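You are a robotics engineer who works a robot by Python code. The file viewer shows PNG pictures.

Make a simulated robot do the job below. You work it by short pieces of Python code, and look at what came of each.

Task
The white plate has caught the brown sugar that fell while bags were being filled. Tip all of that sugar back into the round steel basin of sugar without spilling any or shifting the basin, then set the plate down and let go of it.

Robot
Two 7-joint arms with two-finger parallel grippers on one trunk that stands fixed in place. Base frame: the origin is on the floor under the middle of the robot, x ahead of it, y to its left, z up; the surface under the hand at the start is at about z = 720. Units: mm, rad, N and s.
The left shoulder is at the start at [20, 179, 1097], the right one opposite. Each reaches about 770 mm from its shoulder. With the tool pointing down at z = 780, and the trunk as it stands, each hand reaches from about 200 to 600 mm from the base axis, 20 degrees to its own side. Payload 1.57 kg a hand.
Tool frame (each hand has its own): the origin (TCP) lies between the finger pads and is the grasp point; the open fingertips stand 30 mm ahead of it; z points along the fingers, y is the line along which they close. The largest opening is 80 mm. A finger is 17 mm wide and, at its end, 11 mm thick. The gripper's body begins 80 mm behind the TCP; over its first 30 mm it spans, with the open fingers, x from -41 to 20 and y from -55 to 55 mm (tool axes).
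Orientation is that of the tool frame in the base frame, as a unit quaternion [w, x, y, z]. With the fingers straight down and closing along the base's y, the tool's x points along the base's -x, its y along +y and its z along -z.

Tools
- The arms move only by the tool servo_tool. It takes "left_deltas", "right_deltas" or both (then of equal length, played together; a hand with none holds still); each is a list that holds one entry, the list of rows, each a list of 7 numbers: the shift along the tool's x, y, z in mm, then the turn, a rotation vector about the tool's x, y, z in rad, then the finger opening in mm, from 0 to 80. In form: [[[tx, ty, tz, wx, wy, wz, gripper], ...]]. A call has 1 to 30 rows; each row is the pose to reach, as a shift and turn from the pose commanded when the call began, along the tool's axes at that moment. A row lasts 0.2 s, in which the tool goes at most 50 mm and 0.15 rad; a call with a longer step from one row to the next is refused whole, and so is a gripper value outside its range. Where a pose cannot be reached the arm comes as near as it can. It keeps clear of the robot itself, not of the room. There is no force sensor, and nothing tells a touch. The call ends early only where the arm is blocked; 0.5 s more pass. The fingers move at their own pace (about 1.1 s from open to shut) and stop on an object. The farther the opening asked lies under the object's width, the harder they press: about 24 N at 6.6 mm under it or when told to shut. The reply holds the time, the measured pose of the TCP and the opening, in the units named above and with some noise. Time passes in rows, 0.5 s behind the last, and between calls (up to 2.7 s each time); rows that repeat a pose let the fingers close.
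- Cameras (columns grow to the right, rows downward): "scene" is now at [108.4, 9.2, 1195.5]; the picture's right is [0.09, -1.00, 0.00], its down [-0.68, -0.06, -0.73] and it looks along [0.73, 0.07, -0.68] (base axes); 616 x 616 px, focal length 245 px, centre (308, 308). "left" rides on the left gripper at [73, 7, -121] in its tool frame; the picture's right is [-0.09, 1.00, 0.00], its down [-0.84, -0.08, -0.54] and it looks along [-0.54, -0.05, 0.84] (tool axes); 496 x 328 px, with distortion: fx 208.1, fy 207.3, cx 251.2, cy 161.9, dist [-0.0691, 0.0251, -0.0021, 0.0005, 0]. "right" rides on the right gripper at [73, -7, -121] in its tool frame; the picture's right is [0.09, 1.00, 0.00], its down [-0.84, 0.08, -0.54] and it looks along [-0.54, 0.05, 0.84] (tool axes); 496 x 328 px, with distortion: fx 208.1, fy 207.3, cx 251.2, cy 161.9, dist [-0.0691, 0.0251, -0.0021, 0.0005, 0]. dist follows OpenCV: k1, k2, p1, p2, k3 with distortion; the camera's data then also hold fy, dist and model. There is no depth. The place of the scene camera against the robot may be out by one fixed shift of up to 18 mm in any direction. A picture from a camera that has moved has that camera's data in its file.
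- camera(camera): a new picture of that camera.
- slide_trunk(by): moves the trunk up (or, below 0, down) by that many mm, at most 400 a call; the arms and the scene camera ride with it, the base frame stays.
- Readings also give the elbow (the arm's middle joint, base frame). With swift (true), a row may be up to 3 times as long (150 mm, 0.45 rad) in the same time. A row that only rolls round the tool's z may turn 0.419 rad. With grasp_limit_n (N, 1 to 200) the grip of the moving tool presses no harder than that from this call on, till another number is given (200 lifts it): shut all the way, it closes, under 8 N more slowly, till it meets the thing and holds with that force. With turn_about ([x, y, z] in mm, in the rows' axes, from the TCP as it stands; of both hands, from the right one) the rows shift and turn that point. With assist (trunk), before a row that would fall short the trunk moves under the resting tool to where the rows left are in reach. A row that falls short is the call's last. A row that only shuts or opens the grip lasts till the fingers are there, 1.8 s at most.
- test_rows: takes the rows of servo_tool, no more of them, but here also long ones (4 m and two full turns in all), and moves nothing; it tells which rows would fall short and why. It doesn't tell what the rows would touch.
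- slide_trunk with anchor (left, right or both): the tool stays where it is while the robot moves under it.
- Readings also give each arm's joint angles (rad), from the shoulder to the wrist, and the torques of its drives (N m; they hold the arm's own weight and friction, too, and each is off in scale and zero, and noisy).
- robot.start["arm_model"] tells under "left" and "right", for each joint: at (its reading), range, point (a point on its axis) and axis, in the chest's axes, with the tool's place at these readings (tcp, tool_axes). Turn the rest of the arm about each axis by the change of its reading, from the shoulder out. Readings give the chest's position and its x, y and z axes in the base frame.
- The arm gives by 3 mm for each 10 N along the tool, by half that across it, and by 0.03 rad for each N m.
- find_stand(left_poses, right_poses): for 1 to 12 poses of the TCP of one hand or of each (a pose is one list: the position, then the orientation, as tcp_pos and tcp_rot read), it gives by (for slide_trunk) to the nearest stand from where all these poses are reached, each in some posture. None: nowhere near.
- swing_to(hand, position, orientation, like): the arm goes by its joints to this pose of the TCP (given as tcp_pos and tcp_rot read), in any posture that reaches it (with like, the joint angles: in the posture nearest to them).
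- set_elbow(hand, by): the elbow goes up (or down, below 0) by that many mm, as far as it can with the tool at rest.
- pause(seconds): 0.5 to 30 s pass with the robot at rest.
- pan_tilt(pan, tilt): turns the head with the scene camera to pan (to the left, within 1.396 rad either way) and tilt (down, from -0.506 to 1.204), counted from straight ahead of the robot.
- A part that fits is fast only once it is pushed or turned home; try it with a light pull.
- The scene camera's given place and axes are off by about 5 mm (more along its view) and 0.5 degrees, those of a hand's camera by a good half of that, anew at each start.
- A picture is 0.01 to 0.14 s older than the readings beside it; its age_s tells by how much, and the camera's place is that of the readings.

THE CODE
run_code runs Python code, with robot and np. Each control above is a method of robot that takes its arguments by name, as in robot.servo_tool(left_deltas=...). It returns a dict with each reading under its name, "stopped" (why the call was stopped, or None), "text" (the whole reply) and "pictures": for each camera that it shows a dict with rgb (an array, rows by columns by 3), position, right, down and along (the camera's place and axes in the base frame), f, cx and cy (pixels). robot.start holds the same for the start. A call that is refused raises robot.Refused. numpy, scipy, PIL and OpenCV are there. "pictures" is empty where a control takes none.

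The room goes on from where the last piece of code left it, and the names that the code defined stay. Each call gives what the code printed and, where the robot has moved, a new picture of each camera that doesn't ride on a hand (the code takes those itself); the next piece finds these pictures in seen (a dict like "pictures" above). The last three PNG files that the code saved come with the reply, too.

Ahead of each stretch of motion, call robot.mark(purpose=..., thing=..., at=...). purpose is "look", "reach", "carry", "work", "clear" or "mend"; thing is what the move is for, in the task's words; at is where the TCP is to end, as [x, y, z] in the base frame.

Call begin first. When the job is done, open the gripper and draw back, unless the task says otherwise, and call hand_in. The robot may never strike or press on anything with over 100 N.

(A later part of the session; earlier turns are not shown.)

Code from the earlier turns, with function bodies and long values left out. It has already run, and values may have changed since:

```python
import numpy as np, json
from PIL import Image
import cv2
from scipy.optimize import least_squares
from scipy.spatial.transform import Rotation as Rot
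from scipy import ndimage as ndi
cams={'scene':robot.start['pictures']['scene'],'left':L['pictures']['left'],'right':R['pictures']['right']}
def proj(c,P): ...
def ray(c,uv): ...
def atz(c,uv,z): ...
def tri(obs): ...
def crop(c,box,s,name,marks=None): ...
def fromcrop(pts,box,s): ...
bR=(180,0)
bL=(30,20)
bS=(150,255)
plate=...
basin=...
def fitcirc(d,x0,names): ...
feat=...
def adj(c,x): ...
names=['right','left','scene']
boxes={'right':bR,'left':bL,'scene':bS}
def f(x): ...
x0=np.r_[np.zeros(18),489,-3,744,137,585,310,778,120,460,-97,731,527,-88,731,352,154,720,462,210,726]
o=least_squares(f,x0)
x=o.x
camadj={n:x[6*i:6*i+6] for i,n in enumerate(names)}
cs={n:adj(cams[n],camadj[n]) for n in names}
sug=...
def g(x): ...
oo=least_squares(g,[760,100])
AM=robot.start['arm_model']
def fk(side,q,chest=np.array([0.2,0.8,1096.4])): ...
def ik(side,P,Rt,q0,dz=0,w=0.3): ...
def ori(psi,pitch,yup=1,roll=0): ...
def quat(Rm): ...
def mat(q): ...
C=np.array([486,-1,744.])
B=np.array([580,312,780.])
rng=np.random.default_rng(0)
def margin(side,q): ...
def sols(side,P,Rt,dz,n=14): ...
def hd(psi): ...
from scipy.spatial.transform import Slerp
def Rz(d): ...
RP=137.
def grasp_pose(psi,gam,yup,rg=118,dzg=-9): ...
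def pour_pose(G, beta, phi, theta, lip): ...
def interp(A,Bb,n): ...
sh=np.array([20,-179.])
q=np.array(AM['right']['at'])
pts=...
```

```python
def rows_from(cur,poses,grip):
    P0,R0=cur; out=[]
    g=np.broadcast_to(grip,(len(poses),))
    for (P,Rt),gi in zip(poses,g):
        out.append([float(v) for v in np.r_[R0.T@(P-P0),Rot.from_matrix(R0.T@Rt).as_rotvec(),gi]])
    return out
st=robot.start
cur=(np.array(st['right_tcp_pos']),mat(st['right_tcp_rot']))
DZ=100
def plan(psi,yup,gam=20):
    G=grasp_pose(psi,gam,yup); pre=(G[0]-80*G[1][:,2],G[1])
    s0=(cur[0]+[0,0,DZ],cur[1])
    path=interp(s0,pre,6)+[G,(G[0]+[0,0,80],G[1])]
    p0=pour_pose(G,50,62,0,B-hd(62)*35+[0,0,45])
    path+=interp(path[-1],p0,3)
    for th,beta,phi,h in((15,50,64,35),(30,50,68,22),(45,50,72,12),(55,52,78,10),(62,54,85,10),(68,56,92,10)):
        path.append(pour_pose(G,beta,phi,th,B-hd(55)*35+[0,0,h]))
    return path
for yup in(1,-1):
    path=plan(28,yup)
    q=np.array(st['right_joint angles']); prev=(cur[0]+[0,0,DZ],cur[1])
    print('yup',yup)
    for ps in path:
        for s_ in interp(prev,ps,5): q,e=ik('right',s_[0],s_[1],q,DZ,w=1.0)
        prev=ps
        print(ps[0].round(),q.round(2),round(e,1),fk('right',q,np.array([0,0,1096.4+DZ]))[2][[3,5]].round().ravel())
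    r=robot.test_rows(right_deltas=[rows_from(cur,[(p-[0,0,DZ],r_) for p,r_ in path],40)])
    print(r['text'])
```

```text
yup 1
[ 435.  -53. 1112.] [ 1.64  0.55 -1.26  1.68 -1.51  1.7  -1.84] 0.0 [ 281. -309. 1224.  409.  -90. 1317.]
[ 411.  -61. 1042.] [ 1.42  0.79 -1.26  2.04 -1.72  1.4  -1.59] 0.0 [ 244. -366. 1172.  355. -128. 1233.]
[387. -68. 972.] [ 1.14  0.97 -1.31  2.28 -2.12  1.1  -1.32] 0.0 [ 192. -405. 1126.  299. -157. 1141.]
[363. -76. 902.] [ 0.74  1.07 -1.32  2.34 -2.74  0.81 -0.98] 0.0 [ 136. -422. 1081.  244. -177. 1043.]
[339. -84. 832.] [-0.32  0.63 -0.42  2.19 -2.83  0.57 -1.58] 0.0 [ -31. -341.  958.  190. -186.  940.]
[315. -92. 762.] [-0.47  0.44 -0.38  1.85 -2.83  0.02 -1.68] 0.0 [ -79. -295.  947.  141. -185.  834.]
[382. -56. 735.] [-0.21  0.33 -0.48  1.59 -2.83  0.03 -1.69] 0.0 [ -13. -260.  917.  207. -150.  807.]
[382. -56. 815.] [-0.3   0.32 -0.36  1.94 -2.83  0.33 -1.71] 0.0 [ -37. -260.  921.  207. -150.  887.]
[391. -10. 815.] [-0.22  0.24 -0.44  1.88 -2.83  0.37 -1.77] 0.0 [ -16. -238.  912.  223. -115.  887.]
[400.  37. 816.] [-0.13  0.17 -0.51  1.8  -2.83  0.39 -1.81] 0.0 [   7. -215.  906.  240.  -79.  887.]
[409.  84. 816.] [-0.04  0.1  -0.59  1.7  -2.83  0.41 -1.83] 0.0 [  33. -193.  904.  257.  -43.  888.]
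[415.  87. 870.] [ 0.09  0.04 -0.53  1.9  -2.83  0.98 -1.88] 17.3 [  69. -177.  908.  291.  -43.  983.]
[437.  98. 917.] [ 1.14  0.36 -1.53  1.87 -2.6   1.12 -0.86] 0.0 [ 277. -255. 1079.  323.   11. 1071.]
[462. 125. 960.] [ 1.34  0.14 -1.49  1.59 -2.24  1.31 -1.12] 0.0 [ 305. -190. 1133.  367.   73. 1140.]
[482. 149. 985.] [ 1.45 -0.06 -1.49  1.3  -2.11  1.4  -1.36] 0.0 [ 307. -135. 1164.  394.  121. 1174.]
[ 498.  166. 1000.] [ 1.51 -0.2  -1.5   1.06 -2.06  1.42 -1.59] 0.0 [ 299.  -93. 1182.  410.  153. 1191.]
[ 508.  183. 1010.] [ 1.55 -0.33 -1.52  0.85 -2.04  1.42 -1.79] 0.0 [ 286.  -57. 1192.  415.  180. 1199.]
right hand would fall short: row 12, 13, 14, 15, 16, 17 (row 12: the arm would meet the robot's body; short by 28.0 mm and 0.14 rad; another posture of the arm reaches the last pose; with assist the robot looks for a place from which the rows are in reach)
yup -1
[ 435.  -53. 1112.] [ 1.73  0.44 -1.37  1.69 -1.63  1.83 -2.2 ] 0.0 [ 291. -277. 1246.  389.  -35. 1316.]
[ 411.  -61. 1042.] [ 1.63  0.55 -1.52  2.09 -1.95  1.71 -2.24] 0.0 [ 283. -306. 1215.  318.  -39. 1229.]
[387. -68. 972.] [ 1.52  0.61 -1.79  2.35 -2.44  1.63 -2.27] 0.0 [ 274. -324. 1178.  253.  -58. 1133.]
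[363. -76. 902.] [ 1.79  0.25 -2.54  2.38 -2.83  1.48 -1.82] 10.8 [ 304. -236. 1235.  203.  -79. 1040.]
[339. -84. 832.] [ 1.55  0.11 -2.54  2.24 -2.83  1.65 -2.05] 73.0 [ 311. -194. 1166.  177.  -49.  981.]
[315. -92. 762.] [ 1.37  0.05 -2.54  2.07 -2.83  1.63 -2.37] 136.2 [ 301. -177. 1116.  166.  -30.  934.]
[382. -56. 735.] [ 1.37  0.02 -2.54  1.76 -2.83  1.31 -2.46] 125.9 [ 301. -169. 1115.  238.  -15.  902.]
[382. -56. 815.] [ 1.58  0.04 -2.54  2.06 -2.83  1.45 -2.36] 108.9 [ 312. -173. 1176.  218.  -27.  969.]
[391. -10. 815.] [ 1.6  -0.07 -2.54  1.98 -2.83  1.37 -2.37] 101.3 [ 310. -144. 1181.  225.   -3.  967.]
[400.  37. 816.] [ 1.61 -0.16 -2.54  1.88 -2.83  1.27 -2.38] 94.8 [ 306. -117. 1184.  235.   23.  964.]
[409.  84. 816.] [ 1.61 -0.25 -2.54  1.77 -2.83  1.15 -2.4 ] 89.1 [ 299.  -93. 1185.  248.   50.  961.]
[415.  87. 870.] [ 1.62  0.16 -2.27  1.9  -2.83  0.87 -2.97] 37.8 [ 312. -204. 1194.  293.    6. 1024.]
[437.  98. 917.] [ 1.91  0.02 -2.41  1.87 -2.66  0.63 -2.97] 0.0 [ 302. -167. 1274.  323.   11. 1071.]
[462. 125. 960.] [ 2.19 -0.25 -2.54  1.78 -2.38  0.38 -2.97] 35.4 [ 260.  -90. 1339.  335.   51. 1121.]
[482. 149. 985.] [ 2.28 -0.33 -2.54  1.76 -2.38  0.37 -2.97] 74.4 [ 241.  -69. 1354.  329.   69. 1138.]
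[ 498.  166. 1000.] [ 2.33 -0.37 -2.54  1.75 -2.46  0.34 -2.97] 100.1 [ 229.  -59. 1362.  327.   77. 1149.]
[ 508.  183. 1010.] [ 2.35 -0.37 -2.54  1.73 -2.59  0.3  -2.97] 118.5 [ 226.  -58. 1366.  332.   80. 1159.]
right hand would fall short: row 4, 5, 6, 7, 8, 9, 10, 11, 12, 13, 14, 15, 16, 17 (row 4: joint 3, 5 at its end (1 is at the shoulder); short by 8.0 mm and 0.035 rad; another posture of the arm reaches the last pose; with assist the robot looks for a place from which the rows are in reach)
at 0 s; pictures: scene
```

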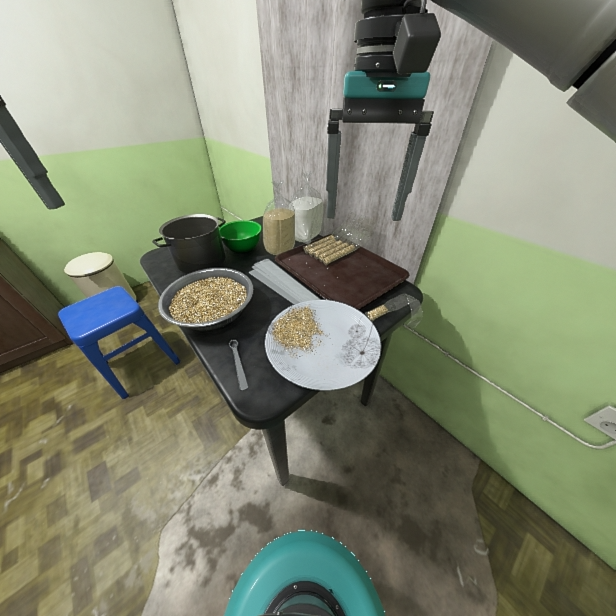

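```python
def sim(path,q,prev,DZ,show=True):
    for ps in path:
        for s_ in interp(prev,ps,5): q,e=ik('right',s_[0],s_[1],q,DZ,w=1.0)
        prev=ps
        if show: print(ps[0].round(),q.round(2),round(e,1),fk('right',q,np.array([0,0,1096.4+DZ]))[2][[3,5]].round().ravel())
    return q
path=plan(28,-1)
pre=path[5]
for seed in ([0.3,0.8,-1.2,1.85,-0.6,-0.5,-0.5],[0.6,0.8,-1.7,1.85,-0.6,-0.8,-0.5]):
    qp,e=ik('right',pre[0],pre[1],np.array(seed),DZ,w=0.5);print('pre',qp.round(2),e)
    sim(path[5:],qp,pre,DZ)
    q0=np.array(st['right_joint angles'])
    for t in np.linspace(0,1,11):
        p,r_,pts,_=fk('right',q0+(qp-q0)*t,np.array([0,0,1096.4+DZ]));print('   ',round(t,1),p.round(),r_[:,2].round(2),pts[3].round(),pts[5].round())
print(robot.find_stand(right_poses=[list(map(float,p))+quat(r_) for p,r_ in path[5:]])['text'])
```

```text
pre [ 0.05  0.86 -1.22  1.85 -1.31 -0.62  0.39] 0.006139476801410168
[315. -92. 762.] [ 0.05  0.86 -1.22  1.85 -1.31 -0.62  0.39] 0.0 [  41. -384.  988.  141. -185.  834.]
[382. -56. 735.] [ 0.2   0.65 -1.21  1.59 -1.27 -0.51  0.39] 0.0 [  79. -335.  956.  207. -150.  807.]
[382. -56. 815.] [ 0.3   0.81 -1.27  1.94 -0.84 -0.63  0.04] 0.0 [  94. -373.  989.  207. -150.  887.]
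[391. -10. 815.] [ 0.38  0.7  -1.32  1.88 -0.76 -0.62 -0.06] 0.0 [ 116. -347.  977.  223. -115.  887.]
[400.  37. 816.] [ 0.46  0.59 -1.37  1.8  -0.68 -0.6  -0.13] 0.0 [ 140. -317.  968.  240.  -79.  888.]
[409.  84. 816.] [ 0.54  0.47 -1.42  1.7  -0.62 -0.56 -0.18] 0.0 [ 163. -285.  964.  258.  -43.  888.]
[415.  87. 870.] [ 0.91  0.47 -1.59  1.92  0.03 -0.9  -0.52] 0.0 [ 234. -287. 1029.  279.  -24.  987.]
[437.  98. 917.] [ 1.21  0.36 -1.61  1.87  0.56 -1.08 -0.79] 0.0 [ 284. -255. 1096.  323.   11. 1071.]
[462. 125. 960.] [ 1.41  0.14 -1.57  1.59  0.95 -1.25 -1.08] 0.0 [ 309. -191. 1149.  367.   73. 1140.]
[482. 149. 985.] [ 1.5  -0.05 -1.56  1.3   1.1  -1.35 -1.34] 0.0 [ 309. -135. 1177.  394.  121. 1174.]
[ 498.  166. 1000.] [ 1.55 -0.2  -1.57  1.06  1.16 -1.38 -1.57] 0.0 [ 300.  -94. 1192.  410.  153. 1191.]
[ 508.  183. 1010.] [ 1.58 -0.33 -1.59  0.85  1.17 -1.39 -1.78] 0.0 [ 286.  -57. 1200.  415.  180. 1199.]
    0.0 [ 460.  -46. 1182.] [ 0.  0. -1.] [ 295. -230. 1281.] [ 460.  -46. 1392.]
    0.1 [ 477.  -16. 1110.] [-0.02  0.22 -0.98] [ 303. -247. 1231.] [ 481.  -62. 1314.]
    0.2 [ 483.   12. 1045.] [-0.02  0.43 -0.9 ] [ 300. -264. 1180.] [ 488.  -78. 1235.]
    0.3 [480.  34. 990.] [-0.   0.6 -0.8] [ 287. -280. 1133.] [ 480.  -93. 1157.]
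    0.4 [471.  47. 943.] [ 0.06  0.74 -0.67] [ 266. -297. 1089.] [ 459. -108. 1084.]
    0.5 [458.  51. 902.] [ 0.16  0.83 -0.54] [ 237. -313. 1052.] [ 425. -123. 1016.]
    0.6 [441.  43. 867.] [ 0.29  0.86 -0.43] [ 202. -328. 1022.] [ 381. -136.  957.]
    0.7 [420.  24. 835.] [ 0.44  0.83 -0.35] [ 163. -343. 1000.] [ 328. -150.  909.]
    0.8 [393.  -6. 806.] [ 0.59  0.74 -0.31] [ 121. -357.  987.] [ 269. -162.  872.]
    0.9 [358. -45. 781.] [ 0.73  0.61 -0.31] [  80. -371.  983.] [ 206. -174.  847.]
    1.0 [315. -92. 762.] [ 0.83  0.44 -0.34] [  41. -384.  988.] [ 141. -185.  834.]
pre [ 0.42  0.89 -1.7   1.85 -1.22 -0.86  0.5 ] 0.004456860120039459
[315. -92. 762.] [ 0.42  0.89 -1.7   1.85 -1.22 -0.86  0.5 ] 0.0 [ 101. -388. 1008.  141. -185.  834.]
[382. -56. 735.] [ 0.51  0.69 -1.66  1.59 -1.16 -0.75  0.55] 0.0 [ 136. -342.  983.  207. -150.  807.]
[382. -56. 815.] [ 0.61  0.84 -1.66  1.94 -0.87 -0.81  0.26] 0.0 [ 142. -377. 1019.  207. -150.  887.]
[391. -10. 815.] [ 0.66  0.72 -1.67  1.88 -0.8  -0.78  0.19] 0.0 [ 164. -350. 1007.  223. -115.  887.]
[400.  37. 816.] [ 0.71  0.6  -1.68  1.8  -0.74 -0.74  0.14] 0.0 [ 185. -319.  999.  240.  -79.  888.]
[409.  84. 816.] [ 0.75  0.47 -1.7   1.7  -0.68 -0.69  0.1 ] 0.0 [ 204. -286.  995.  258.  -43.  888.]
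[415.  87. 870.] [ 1.12  0.45 -1.84  1.92 -0.01 -0.89 -0.26] 0.0 [ 264. -280. 1070.  279.  -24.  987.]
[437.  98. 917.] [ 1.44  0.32 -1.87  1.87  0.6  -0.95 -0.55] 0.0 [ 302. -246. 1152.  323.   11. 1071.]
[462. 125. 960.] [ 1.62  0.11 -1.82  1.59  1.11 -1.05 -0.95] 0.0 [ 312. -184. 1205.  367.   73. 1140.]
[482. 149. 985.] [ 1.67 -0.07 -1.79  1.3   1.31 -1.18 -1.27] 0.0 [ 308. -131. 1220.  394.  121. 1174.]
[ 498.  166. 1000.] [ 1.69 -0.21 -1.78  1.06  1.38 -1.24 -1.53] 0.0 [ 297.  -90. 1224.  410.  153. 1191.]
[ 508.  183. 1010.] [ 1.69 -0.34 -1.79  0.85  1.4  -1.28 -1.75] 0.0 [ 284.  -55. 1223.  415.  180. 1199.]
    0.0 [ 460.  -46. 1182.] [ 0.  0. -1.] [ 295. -230. 1281.] [ 460.  -46. 1392.]
    0.1 [ 482.  -18. 1113.] [ 0.01  0.2  -0.98] [ 301. -247. 1240.] [ 479.  -60. 1319.]
    0.2 [ 492.    8. 1050.] [ 0.03  0.39 -0.92] [ 300. -265. 1198.] [ 486.  -74. 1243.]
    0.3 [492.  28. 994.] [ 0.06  0.56 -0.83] [ 291. -282. 1159.] [ 480.  -89. 1168.]
    0.4 [484.  42. 945.] [ 0.11  0.69 -0.72] [ 276. -299. 1121.] [ 461. -103. 1095.]
    0.5 [470.  47. 902.] [ 0.19  0.78 -0.59] [ 256. -315. 1088.] [ 429. -117. 1027.]
    0.6 [451.  41. 866.] [ 0.31  0.82 -0.48] [ 230. -331. 1060.] [ 387. -131.  967.]
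    0.7 [427.  24. 833.] [ 0.44  0.81 -0.39] [ 200. -346. 1037.] [ 334. -145.  916.]
    0.8 [397.  -4. 805.] [ 0.59  0.74 -0.34] [ 168. -361. 1021.] [ 274. -159.  876.]
    0.9 [360. -44. 781.] [ 0.72  0.61 -0.32] [ 134. -375. 1011.] [ 209. -172.  848.]
    1.0 [315. -92. 762.] [ 0.83  0.44 -0.34] [ 101. -388. 1008.] [ 141. -185.  834.]
by: None
at 0 s; pictures: scene
```

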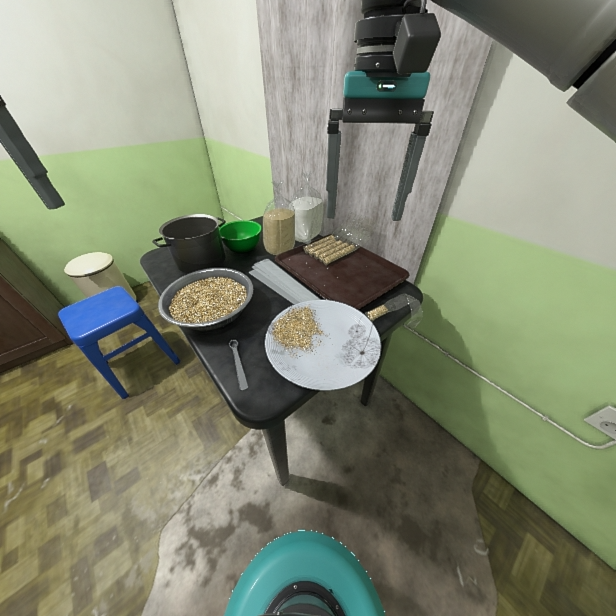

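```python
def pl(ps): return list(map(float,ps[0]))+quat(ps[1])
for ps in path[5:]:
    print(ps[0].round(),robot.find_stand(right_poses=[pl(ps)])['text'])
for k in range(12,18):
    print(k,robot.find_stand(right_poses=[pl(p) for p in path[5:k]])['text'])
```

```text
[315. -92. 762.] by: 0.0
[382. -56. 735.] by: 0.0
[382. -56. 815.] by: 0.0
[391. -10. 815.] by: 0.0
[400.  37. 816.] by: 0.0
[409.  84. 816.] by: 0.0
[415.  87. 870.] by: 0.0
[437.  98. 917.] by: 0.0
[462. 125. 960.] by: 0.0
[482. 149. 985.] by: 100.0
[ 498.  166. 1000.] by: 100.0
[ 508.  183. 1010.] by: None
12 by: 0.0
13 by: 0.0
14 by: 0.0
15 by: 0.0
16 by: 0.0
17 by: None
at 0 s; pictures: scene
```

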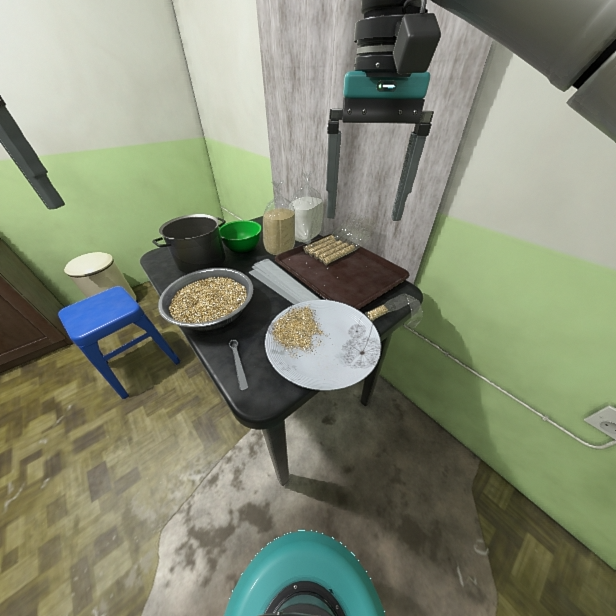

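```python
qref=np.array([1.55,-0.2,-1.57,1.06,1.16,-1.38,-1.57])
for psi,beta in((28,50),(28,56),(25,56),(25,62)):
    G=grasp_pose(psi,20,-1)
    for th in(62,68,75):
        out=[]
        for phi in (70,85,100,115,130):
            ps=pour_pose(G,beta,phi,th,B-hd(70)*35+[0,0,10])
            q,e=ik('right',ps[0],ps[1],qref,DZ,w=0.5)
            out.append((phi,round(q[1],2),round(q[3],2),round(e),robot.find_stand(right_poses=[pl(ps)])['text'][4:] if e<1 else '-'))
        print(psi,beta,th,[tuple(str(a) for a in o_) for o_ in out])
```

```text
28 50 62 [('70', '-0.32', '0.9', '0', '100.0'), ('85', '-0.22', '0.92', '0', '100.0'), ('100', '-0.22', '0.74', '0', 'None'), ('115', '-0.37', '0.27', '7', '-'), ('130', '-0.28', '0.39', '39', '-')]
28 50 68 [('70', '-0.37', '0.82', '23', '-'), ('85', '-0.37', '0.7', '9', '-'), ('100', '-0.37', '0.56', '5', '-'), ('115', '-0.37', '0.42', '13', '-'), ('130', '-0.37', '0.33', '31', '-')]
28 50 75 [('70', '-0.37', '0.84', '59', '-'), ('85', '-0.37', '0.78', '41', '-'), ('100', '-0.37', '0.69', '29', '-'), ('115', '-0.37', '0.58', '25', '-'), ('130', '-0.37', '0.47', '29', '-')]
28 56 62 [('70', '-0.34', '0.97', '0', '100.0'), ('85', '-0.19', '1.07', '0', '100.0'), ('100', '-0.12', '1.01', '0', '100.0'), ('115', '-0.17', '0.73', '0', 'None'), ('130', '-0.27', '0.39', '17', '-')]
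28 56 68 [('70', '-0.37', '0.92', '25', '-'), ('85', '-0.37', '0.81', '3', '-'), ('100', '-0.29', '0.81', '0', 'None'), ('115', '-0.28', '0.66', '0', 'None'), ('130', '-0.37', '0.32', '9', '-')]
28 56 75 [('70', '-0.37', '0.93', '60', '-'), ('85', '-0.37', '0.87', '35', '-'), ('100', '-0.37', '0.77', '17', '-'), ('115', '-0.37', '0.64', '7', '-'), ('130', '-0.37', '0.49', '8', '-')]
25 56 62 [('70', '-0.36', '0.99', '0', '100.0'), ('85', '-0.19', '1.13', '0', '100.0'), ('100', '-0.09', '1.1', '0', '100.0'), ('115', '-0.1', '0.89', '0', '100.0'), ('130', '-0.27', '0.39', '6', '-')]
25 56 68 [('70', '-0.37', '0.97', '27', '-'), ('85', '-0.37', '0.86', '1', '-'), ('100', '-0.25', '0.93', '0', '100.0'), ('115', '-0.2', '0.84', '0', 'None'), ('130', '-0.33', '0.42', '0', 'None')]
25 56 75 [('70', '-0.37', '0.97', '61', '-'), ('85', '-0.37', '0.91', '34', '-'), ('100', '-0.37', '0.81', '11', '-'), ('115', '-0.36', '0.7', '0', 'None'), ('130', '-0.34', '0.57', '0', 'None')]
25 62 62 [('70', '-0.37', '1.06', '6', '-'), ('85', '-0.21', '1.21', '0', '0.0'), ('100', '-0.06', '1.25', '0', '0.0'), ('115', '-0.01', '1.12', '0', '0.0'), ('130', '-0.09', '0.77', '0', 'None')]
25 62 68 [('70', '-0.37', '1.05', '33', '-'), ('85', '-0.37', '0.96', '0', '100.0'), ('100', '-0.21', '1.11', '0', '100.0'), ('115', '-0.11', '1.08', '0', '100.0'), ('130', '-0.11', '0.87', '0', '100.0')]
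25 62 75 [('70', '-0.37', '1.05', '66', '-'), ('85', '-0.37', '1.0', '32', '-'), ('100', '-0.37', '0.9', '3', '-'), ('115', '-0.25', '0.98', '0', '100.0'), ('130', '-0.17', '0.93', '0', '100.0')]
at 0 s; pictures: scene
```

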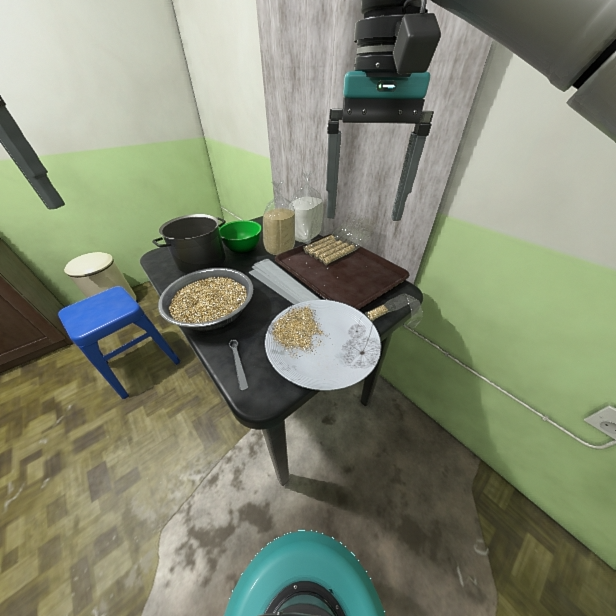

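```python
PSI=25
G=grasp_pose(PSI,20,-1)
A0=(C-hd(PSI)*215+[0,0,72],G[1])
qp,e=ik('right',A0[0],A0[1],np.array([0.3,0.9,-1.4,2.1,-1.0,-0.8,0.3]),DZ,w=0.5);print(A0[0],qp.round(2),e)
q0=np.array(st['right_joint angles'])
for t in np.linspace(0,1,21)[8:]:
    p,r_,pts,_=fk('right',q0+(qp-q0)*t,np.array([0,0,1096.4+DZ]))
    tips=[p+r_@np.array([a,b,c]) for a in(-9,9) for b in(-55,55) for c in(30,-80)]
    lo=min(tips,key=lambda v:v[2])
    print(round(t,2),p.round(),lo.round(),round(np.linalg.norm((lo-C)[:2])),pts[3].round(),pts[5].round())
```

```text
[291.144 -91.863 816.   ] [ 0.2   0.99 -1.47  2.13 -1.12 -0.88  0.24] 0.00032478147150048444
0.4 [451.  58. 958.] [405.  64. 914.] 103 [ 265. -309. 1104.] [ 441. -105. 1091.]
0.45 [442.  62. 941.] [393.  79. 905.] 123 [ 252. -319. 1086.] [ 423. -111. 1058.]
0.5 [432.  63. 926.] [382.  91. 899.] 138 [ 238. -328. 1070.] [ 403. -118. 1027.]
0.55 [422.  62. 913.] [480.  71. 889.] 73 [ 222. -337. 1055.] [ 380. -125.  999.]
0.6 [412.  57. 900.] [467.  61. 870.] 65 [ 205. -346. 1043.] [ 355. -131.  974.]
0.65 [401.  49. 889.] [452.  49. 851.] 61 [ 188. -354. 1032.] [ 327. -137.  952.]
0.7 [390.  37. 878.] [435.  36. 833.] 63 [ 169. -363. 1024.] [ 298. -144.  933.]
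0.75 [378.  22. 866.] [416.  20. 816.] 73 [ 151. -371. 1018.] [ 268. -149.  917.]
0.8 [364.   5. 855.] [395.   3. 800.] 91 [ 132. -379. 1014.] [ 237. -155.  904.]
0.85 [349. -16. 845.] [372. -16. 786.] 115 [ 113. -386. 1012.] [ 206. -161.  895.]
0.9 [332. -39. 834.] [348. -36. 773.] 142 [  95. -394. 1012.] [ 174. -166.  889.]
0.95 [313. -65. 825.] [322. -57. 762.] 173 [  77. -401. 1014.] [ 143. -171.  887.]
1.0 [291. -93. 816.] [303. -97. 754.] 206 [  60. -407. 1018.] [ 112. -176.  888.]
at 0 s; pictures: none, as the robot has not moved
```

```python
A0=(C-hd(PSI)*218+[0,0,88],G[1])
qp,e=ik('right',A0[0],A0[1],qp,DZ,w=0.5)
robot.mark(purpose='reach',thing='white plate',at=[float(v) for v in A0[0]])
r=robot.slide_trunk(by=100);print(r['text'])
r=robot.swing_to(hand='right',position=[float(v) for v in A0[0]],orientation=quat(A0[1]),like=[float(v) for v in qp]);print(r['text'])
last=r
def snap(n,name=None,s=2):
    c=robot.camera(camera=n)['pictures'][n]
    if name: Image.fromarray(c['rgb']).resize((c['rgb'].shape[1]*s,c['rgb'].shape[0]*s),Image.BICUBIC).save(name)
    return c
R1=snap('right','right.png',3);L1=snap('left','left.png')
```

```text
time_s: 1.8
left_tcp_pos: [393.9, 388.6, 1205.7]
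left_tcp_rot: [0.0, -0.001, 1.0, -0.001]
left_finger_gap: 79.8
left_joint angles: [-0.461, 2.276, 0.543, 1.271, 2.175, -1.717, 0.098]
left_joint torques: [12.43, 5.34, 3.36, -1.98, 0.16, -0.23, -0.05]
left_elbow: [133.2, 392.3, 1361.9]
right_tcp_pos: [460.2, -46.0, 1179.9]
right_tcp_rot: [0.0, 0.001, 1.0, 0.0]
right_finger_gap: 80.1
right_joint angles: [1.848, 0.265, -1.304, 1.155, -1.449, 1.984, -2.189]
right_joint torques: [14.86, 0.25, 4.41, -0.19, -0.02, 0.17, 0.1]
right_elbow: [296.2, -230.5, 1280.2]
trunk travel left (down, up): [-250.0, 320.0]
chest position: [0.5, 0.2, 1192.8]
chest axes: [[1.0, 0.0, -0.0001], [0.0, 1.0, 0.0], [0.0001, 0.0, 1.0]]
head pan, tilt: [0.093, 0.749]
time_s: 5.9
left_tcp_pos: [395.5, 389.6, 1207.5]
left_tcp_rot: [0.0, -0.001, 1.0, -0.001]
left_finger_gap: 79.8
left_joint angles: [-0.463, 2.272, 0.543, 1.276, 2.175, -1.712, 0.099]
left_joint torques: [12.21, 5.24, 3.11, -1.59, 0.04, -0.1, -0.02]
left_elbow: [127.3, 392.9, 1365.0]
right_tcp_pos: [288.1, -92.8, 831.8]
right_tcp_rot: [-0.485, 0.69, -0.441, 0.307]
right_finger_gap: 80.1
right_joint angles: [0.152, 1.018, -1.403, 2.194, -1.096, -0.867, 0.185]
right_joint torques: [3.43, 5.04, 1.49, 4.8, -0.85, -0.17, 0.03]
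right_elbow: [49.3, -412.8, 1021.0]
trunk travel left (down, up): [-250.0, 320.0]
chest position: [-0.8, -0.0, 1197.2]
chest axes: [[1.0, 0.0, 0.0], [0.0, 1.0, 0.0], [0.0, 0.0, 1.0]]
head pan, tilt: [0.093, 0.749]
at 6 s; pictures: scene, right.png, left.png
```

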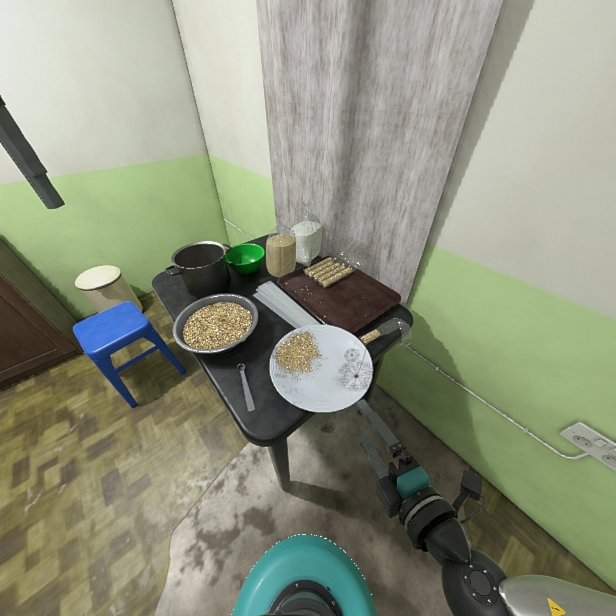

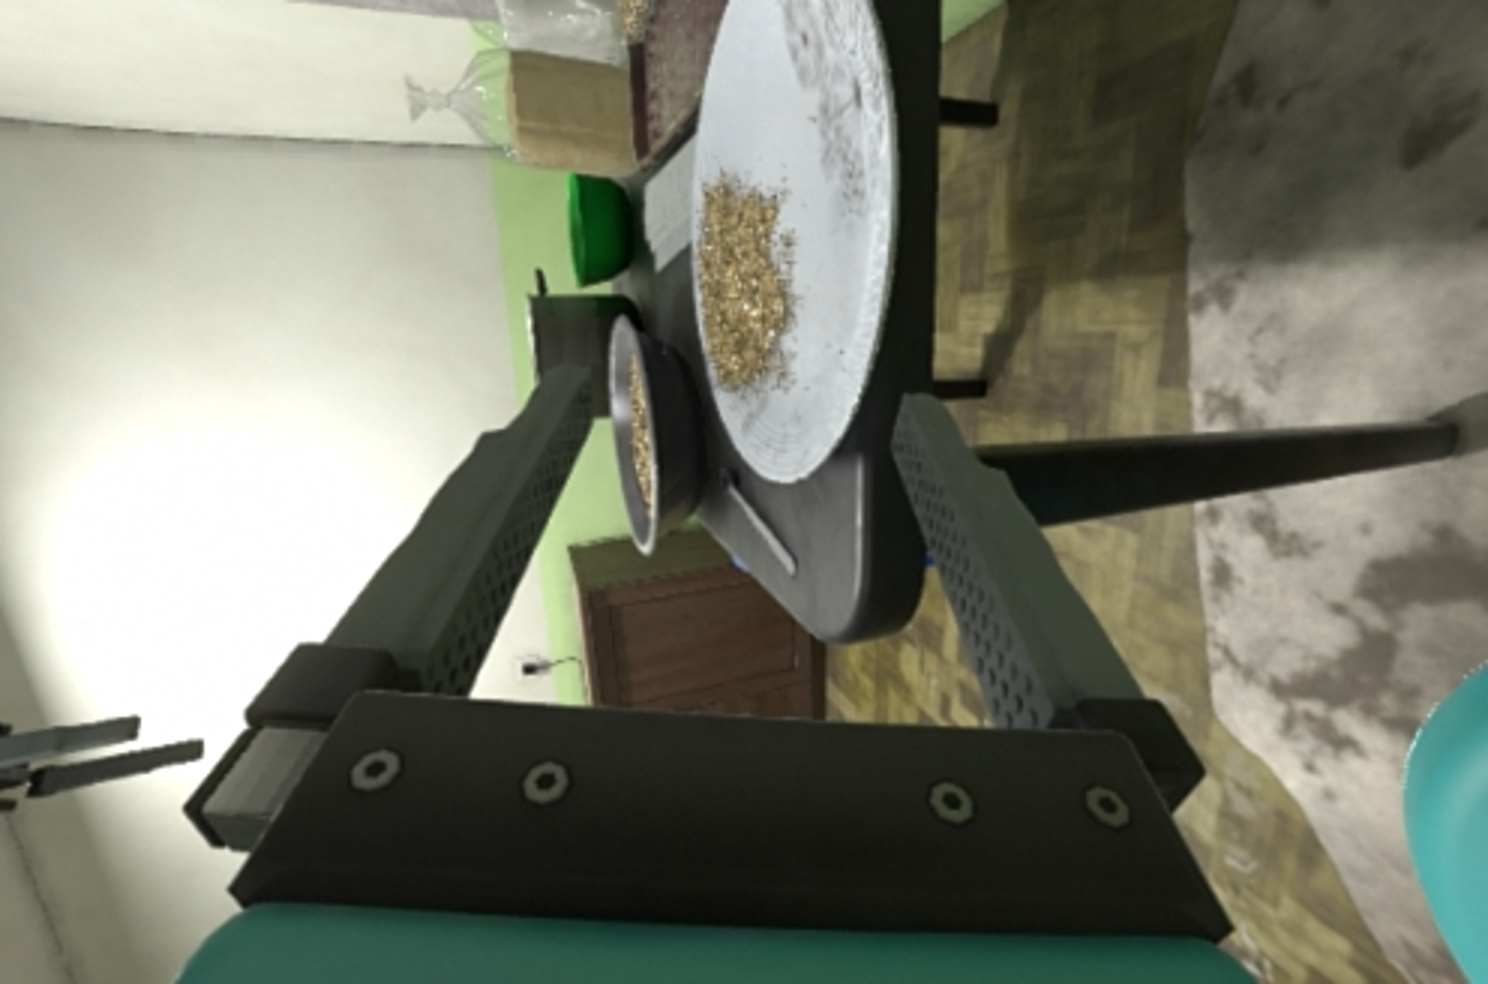

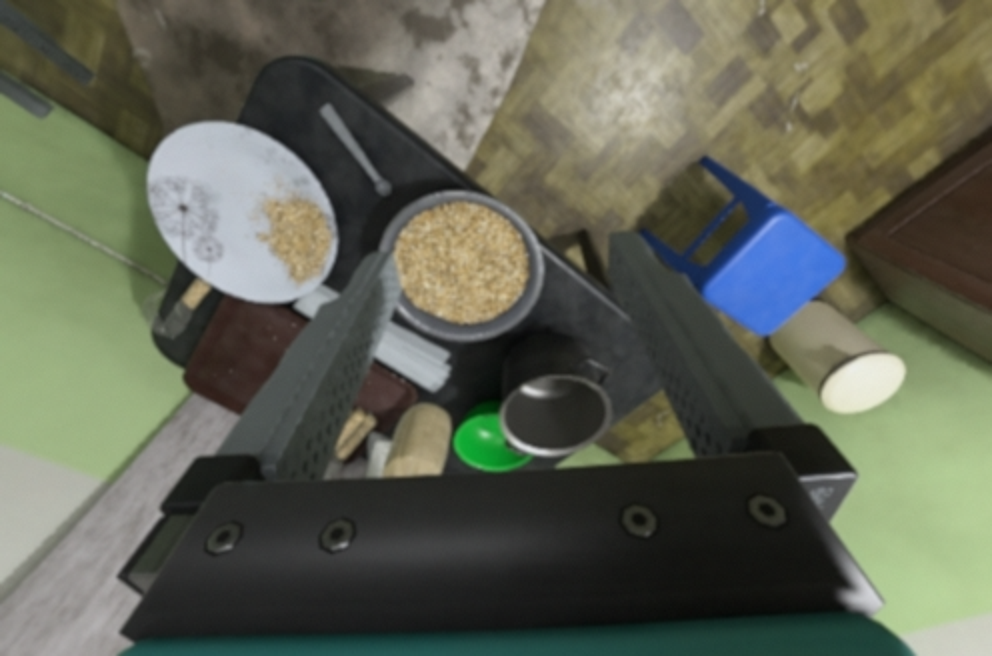

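```python
S1=seen['scene']
def circ(c,r,n=120): a=np.linspace(0,2*np.pi,n); return np.stack([c[0]+r*np.cos(a),c[1]+r*np.sin(a),np.full(n,c[2])],1)
crop(R1,(190,0,330,200),7,'right.png',[(proj(R1,circ(C,137)),(255,0,0)),(proj(R1,circ(B,120)),(255,0,0))])
crop(S1,(160,285,400,425),6,'a.png')
crop(L1,(60,50,290,180),6,'left.png')
print(R1['position'])
```

```text
[ 218.9 -208.5  878.3]
at 6 s; pictures: right.png, a.png, left.png
```

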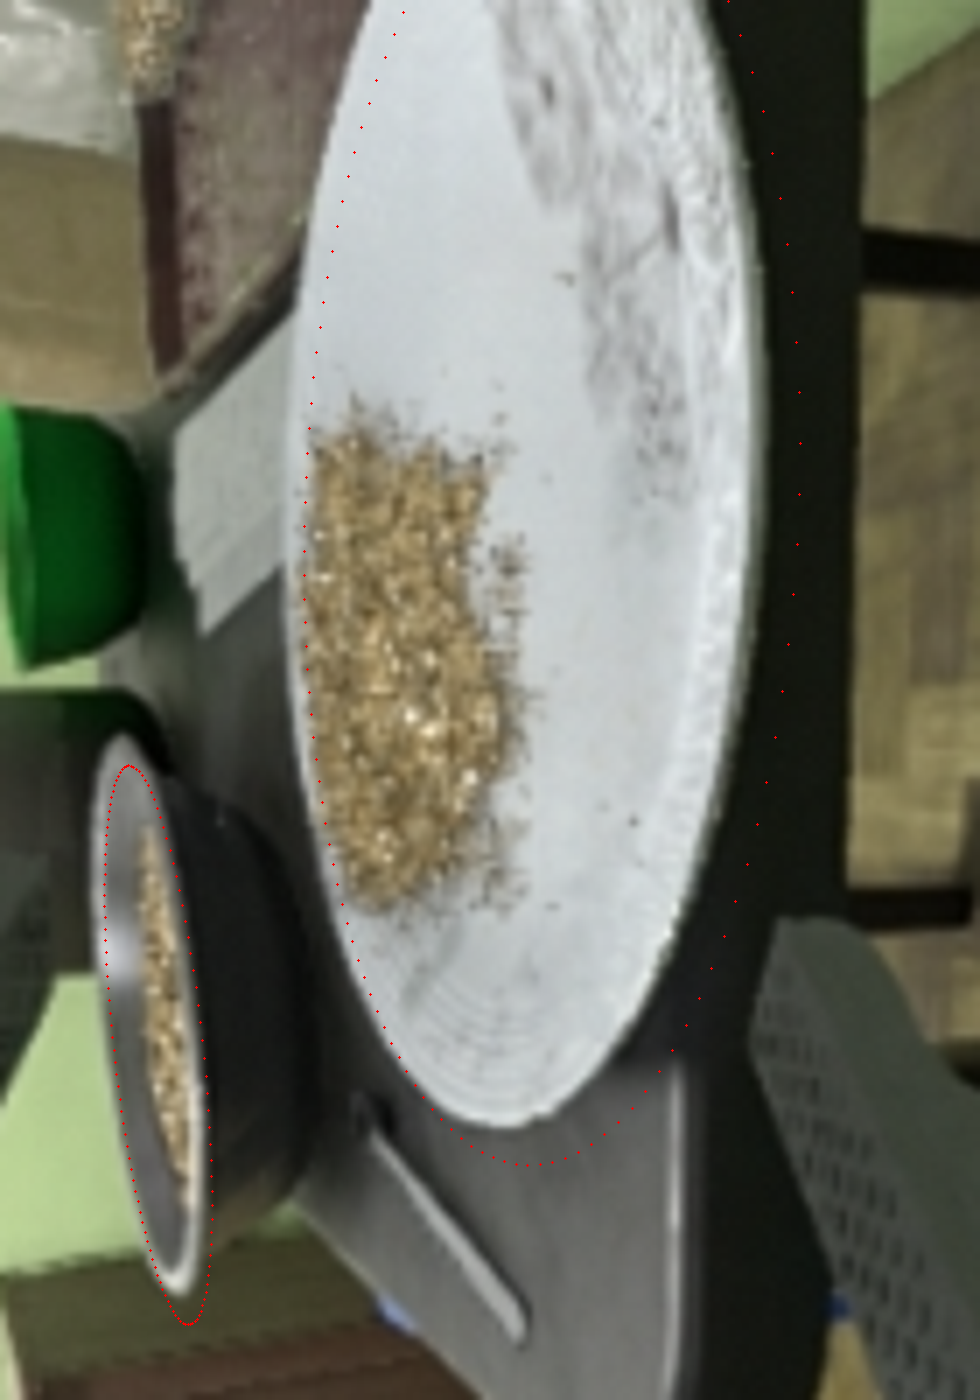

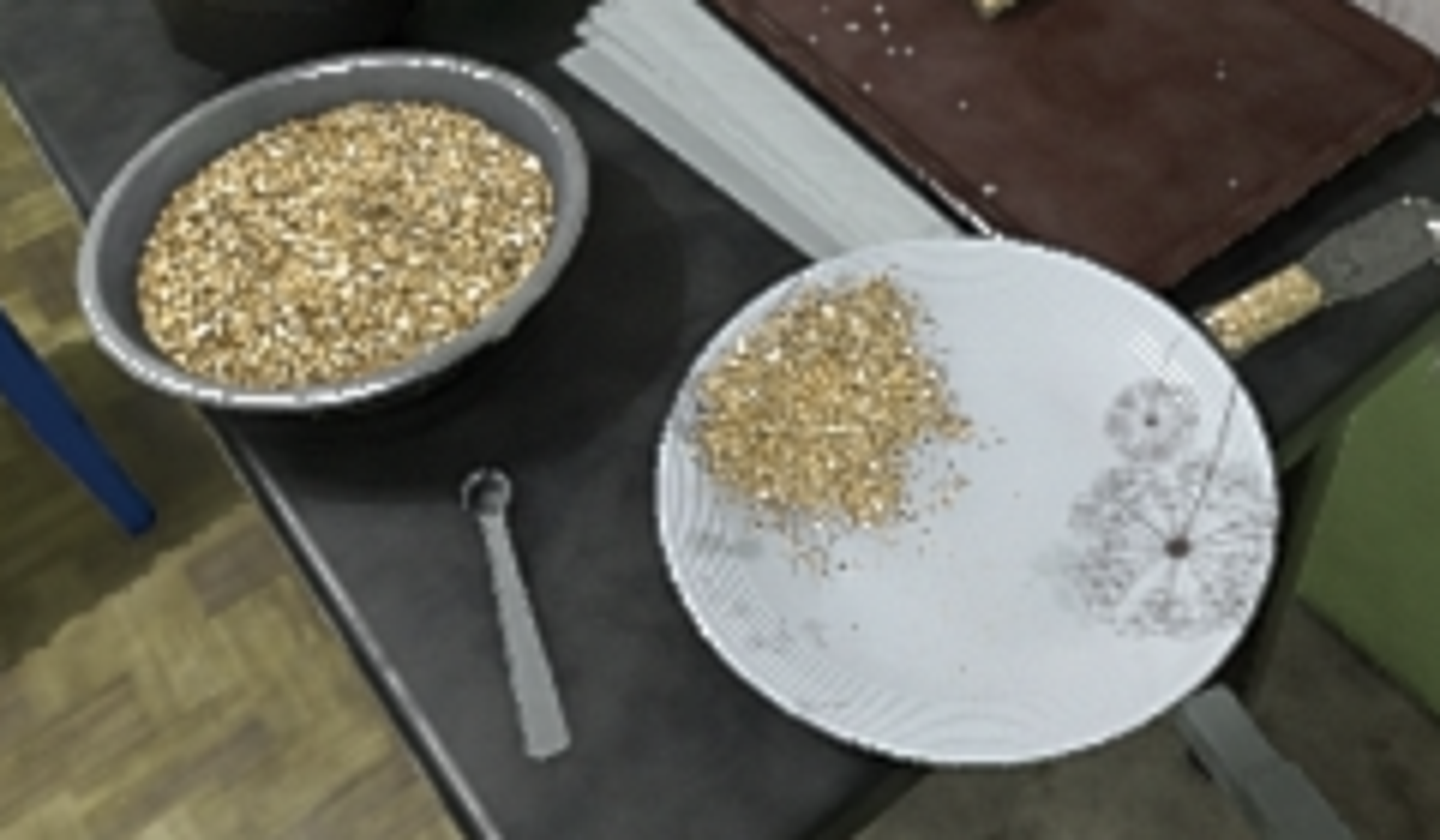

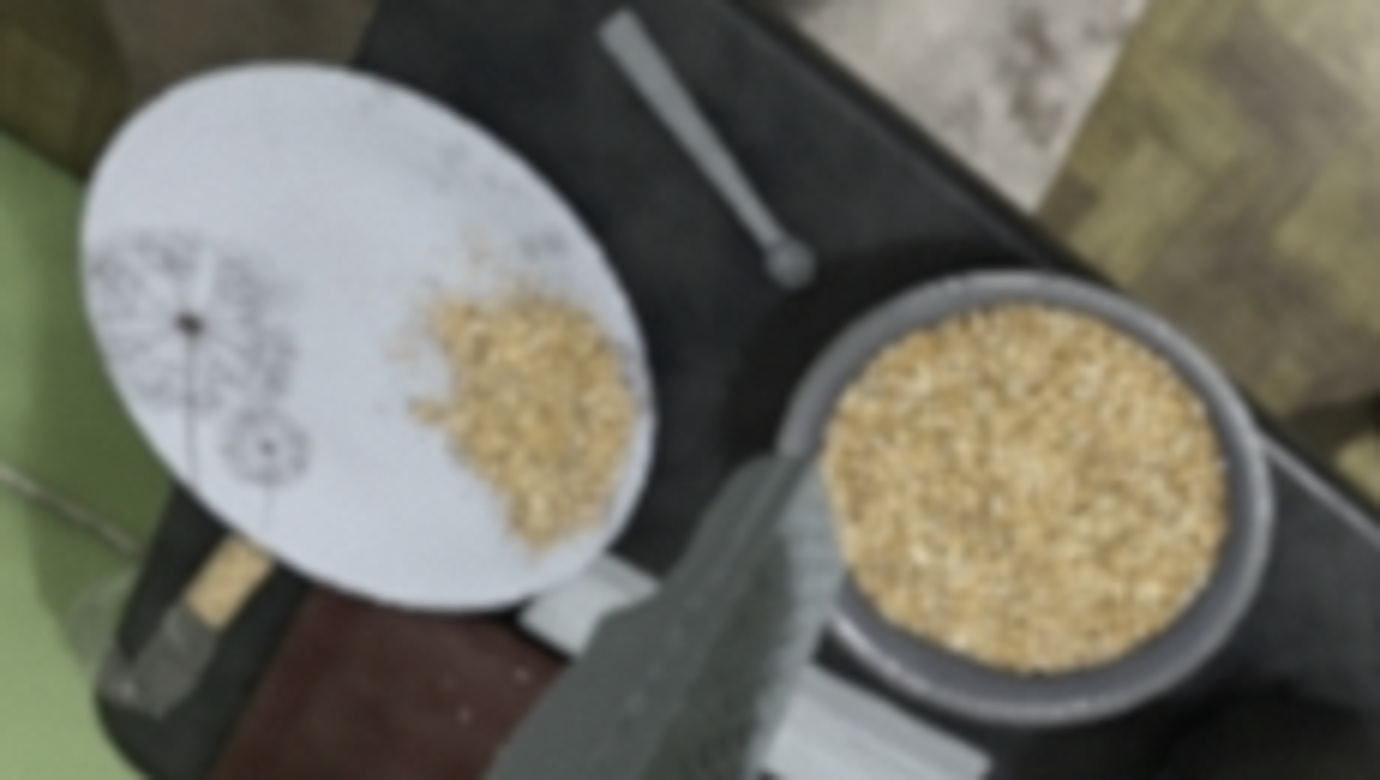

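```python
def adjm(c,x):
    c=dict(c); M=np.stack([c['right'],c['down'],c['along']],1)
    U,_,Vt=np.linalg.svd(M);M=U@Vt
    c['position']=c['position']+M@x[:3]; M=M@Rot.from_rotvec(x[3:6]).as_matrix()
    c['right'],c['down'],c['along']=M.T
    return c
def refine(c,pts,cen,span=3.0):
    # move rough edge points to the strongest bright->dark edge along the outward normal
    g=c['rgb'].astype(float).mean(2); out=[]
    e=cv2.fitEllipse(np.array(pts,np.float32)); (ex,ey),(a,b),an=e; Re=Rot.from_euler('z',an,degrees=True).as_matrix()[:2,:2]
    for p in pts:
        l=Re.T@(p-[ex,ey]); n=Re@(l/np.array([a,b])**2); n/=np.linalg.norm(n)
        t=np.linspace(-span,span,61); v=ndi.map_coordinates(g,[p[1]+t*n[1],p[0]+t*n[0]],order=3,mode='nearest')
        out.append(p+t[np.argmin(np.gradient(v))]*n)
    return np.array(out)
V=[dict(k=n,c=cams[n],plate=plate[n],basin=basin[n],feat={k:fromcrop(v[i],boxes[n],5) for k,v in feat.items()}) for i,n in enumerate(names)]
V.append(dict(k='right',c=R1,plate=fromcrop([(368,5),(320,150),(293,320),(282,520),(298,760),(335,940),(400,1065),(500,1128),(600,1075),(690,900),(745,690),(768,420),(757,220),(712,20)],(190,0),7),
  basin=fromcrop([(122,735),(92,820),(96,1000),(130,1200),(180,1295),(207,1180),(198,1000),(165,810)],(190,0),7),
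  feat={'dand1':fromcrop((670,222),(190,0),7),'dand2':fromcrop((547,90),(190,0),7),'spoonend':fromcrop((521,1327),(190,0),7)}))
V.append(dict(k='scene',c=S1,plate=fromcrop([(960,237),(810,266),(705,350),(657,480),(690,620),(820,730),(990,766),(1150,720),(1245,635),(1281,520),(1240,385),(1160,297),(1060,250)],(160,285),6),
  basin=fromcrop([(400,49),(270,70),(150,150),(77,280),(130,372),(290,411),(430,380),(540,300),(591,180),(550,100),(480,60)],(160,285),6),
  feat={k:fromcrop(v,(160,285),6) for k,v in dict(dand1=(1178,546),dand2=(1151,419),spoonend=(549,752),spoonbowl=(487,492)).items()}))
V.append(dict(k='left',c=L1,plate=fromcrop([(280,61),(160,92),(81,240),(120,400),(220,520),(340,592),(460,610),(590,565),(657,420),(610,280),(510,160),(400,85)],(60,50),6),
  basin=fromcrop([(1020,268),(900,295),(800,385),(1150,305),(1240,390),(1273,500),(1235,625),(1140,702),(1030,724),(920,697),(850,645)],(60,50),6),
  feat={k:fromcrop(v,(60,50),6) for k,v in dict(dand1=(189,322),dand2=(267,447),spoonend=(615,24),spoonbowl=(790,262)).items()}))
for v in V: v['plate']=refine(v['c'],v['plate'],None,1.5)
def circres(c,uv,o):
    Q=proj(c,circ(o[:3],o[3],721)); d=uv[:,None]-Q[None]; i=np.argmin((d**2).sum(2),1); i=np.clip(i,1,719)
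    t=Q[i+1]-Q[i-1]; t/=np.linalg.norm(t,axis=1,keepdims=True); dd=uv-Q[i]
    return dd[:,0]*t[:,1]-dd[:,1]*t[:,0]
fk_=list(feat)
def fb(x):
    r=[]
    for i,n in enumerate(names):
        r+=list(x[6*i:6*i+3]/(10 if n=='scene' else 2.5))+list(x[6*i+3:6*i+6]/(0.008 if n=='scene' else 0.006))
    for j,v in enumerate(V):
        i=names.index(v['k']); e=x[38+6*j:44+6*j]
        c=adjm(v['c'],x[6*i:6*i+6]+e); r+=list(e[:3]/0.8)+list(e[3:]/0.002)
        r+=list(circres(c,v['plate'],x[18:22])/0.4)+list(circres(c,v['basin'],x[22:26])/0.6)
        for k,uv in v['feat'].items():
            m=fk_.index(k); r+=list((proj(c,x[26+3*m:29+3*m])[0]-uv)/0.4)
    return np.array(r)
xb=np.r_[np.zeros(18),o.x[18:],np.zeros(6*len(V))]
ob=least_squares(fb,xb,x_scale=np.r_[np.tile([1,1,1,.003,.003,.003],3),np.ones(20),np.tile([1,1,1,.003,.003,.003],len(V))],loss='soft_l1');x=ob.x
print(x[:18].reshape(3,6));print(x[18:22],x[22:26]);print(x[26:38].reshape(-1,3));print(x[38:].reshape(-1,6));print(np.std(ob.fun))
for p_ in x[26:32].reshape(2,3): print(np.hypot(*(p_[:2]-x[18:20])),p_[2]-x[20])
```

```text
[[ 0.285  0.422 -0.302 -0.006  0.005  0.001]
 [-0.272  7.558  1.453  0.001  0.007 -0.002]
 [11.177 -0.426 -1.127 -0.003  0.002  0.002]]
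[493.812  -0.528 743.99  136.982] [590.154 313.39  777.233 121.337]
[[465.978 -94.648 731.077]
 [534.024 -86.401 729.368]
 [357.74  156.614 719.726]
 [467.37  213.109 728.367]]
[[-0.017 -0.123 -0.099  0.001 -0.002 -0.   ]
 [ 0.149  0.022  0.152  0.     0.001  0.   ]
 [-0.02   0.065  0.103 -0.    -0.    -0.   ]
 [ 0.046  0.168  0.067 -0.001  0.004  0.001]
 [ 0.068 -0.067 -0.11  -0.     0.     0.   ]
 [-0.178  0.23  -0.02  -0.    -0.    -0.   ]]
0.7603433810783055
98.1497872158922 -12.913303333700924
94.8220487584119 -14.62275795398898
at 6 s; pictures: none, as the robot has not moved
```

```python
C=np.array([493,-0.5,744.]);B=np.array([588,313,778.])
cmd=A0
def ease(n): t=np.arange(1,n+1)/n; return (1-np.cos(np.pi*t))/2
def between(A,Bb,ts):
    s=Slerp([0,1],Rot.from_matrix([A[1],Bb[1]]))
    return [(A[0]+(Bb[0]-A[0])*t,s(min(max(t,0),1)).as_matrix()) for t in ts]
def go(poses,grip,**kw):
    global cmd,last
    r=robot.servo_tool(right_deltas=[rows_from(cmd,poses,grip)],**kw)
    cmd=poses[-1]; last=r
    P=np.array(r['right_tcp_pos']);Rm=mat(r['right_tcp_rot'])
    print('t',r['time_s'],'stopped',r['stopped'],'pos',P,'err',(P-cmd[0]).round(1),'roterr(tool)',Rot.from_matrix(cmd[1].T@Rm).as_rotvec().round(3),'gap',r['right_finger_gap'])
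    print('q',r['right_joint angles'],'tau',r['right_joint torques'],'elbow',r['right_elbow'],'chest',r['chest position'])
    return r
GAM=19
RG=ori(PSI,GAM,-1)
rimpt=C-hd(PSI)*137+[0,0,-2]
A1=(rimpt-RG[:,2]*48,RG)
print(A1[0])
robot.mark(purpose='reach',thing='white plate',at=[float(v) for v in A1[0]])
r=go(between(cmd,A1,ease(6)),np.linspace(72,40,6))
R2=snap('right','right.png',3)
```

```text
[327.703 -77.579 757.627]
t 7.5 stopped None pos [326.8 -77.4 756.8] err [-0.9  0.2 -0.8] roterr(tool) [-0.002  0.001  0.003] gap 39.4
q [0.206, 0.801, -1.403, 1.799, -1.237, -0.766, 0.394] tau [4.34, 3.76, 2.58, 3.81, -0.76, -0.18, 0.16] elbow [66.7, -367.1, 981.3] chest [-0.9, -0.0, 1196.9]
at 8 s; pictures: scene, right.png
```

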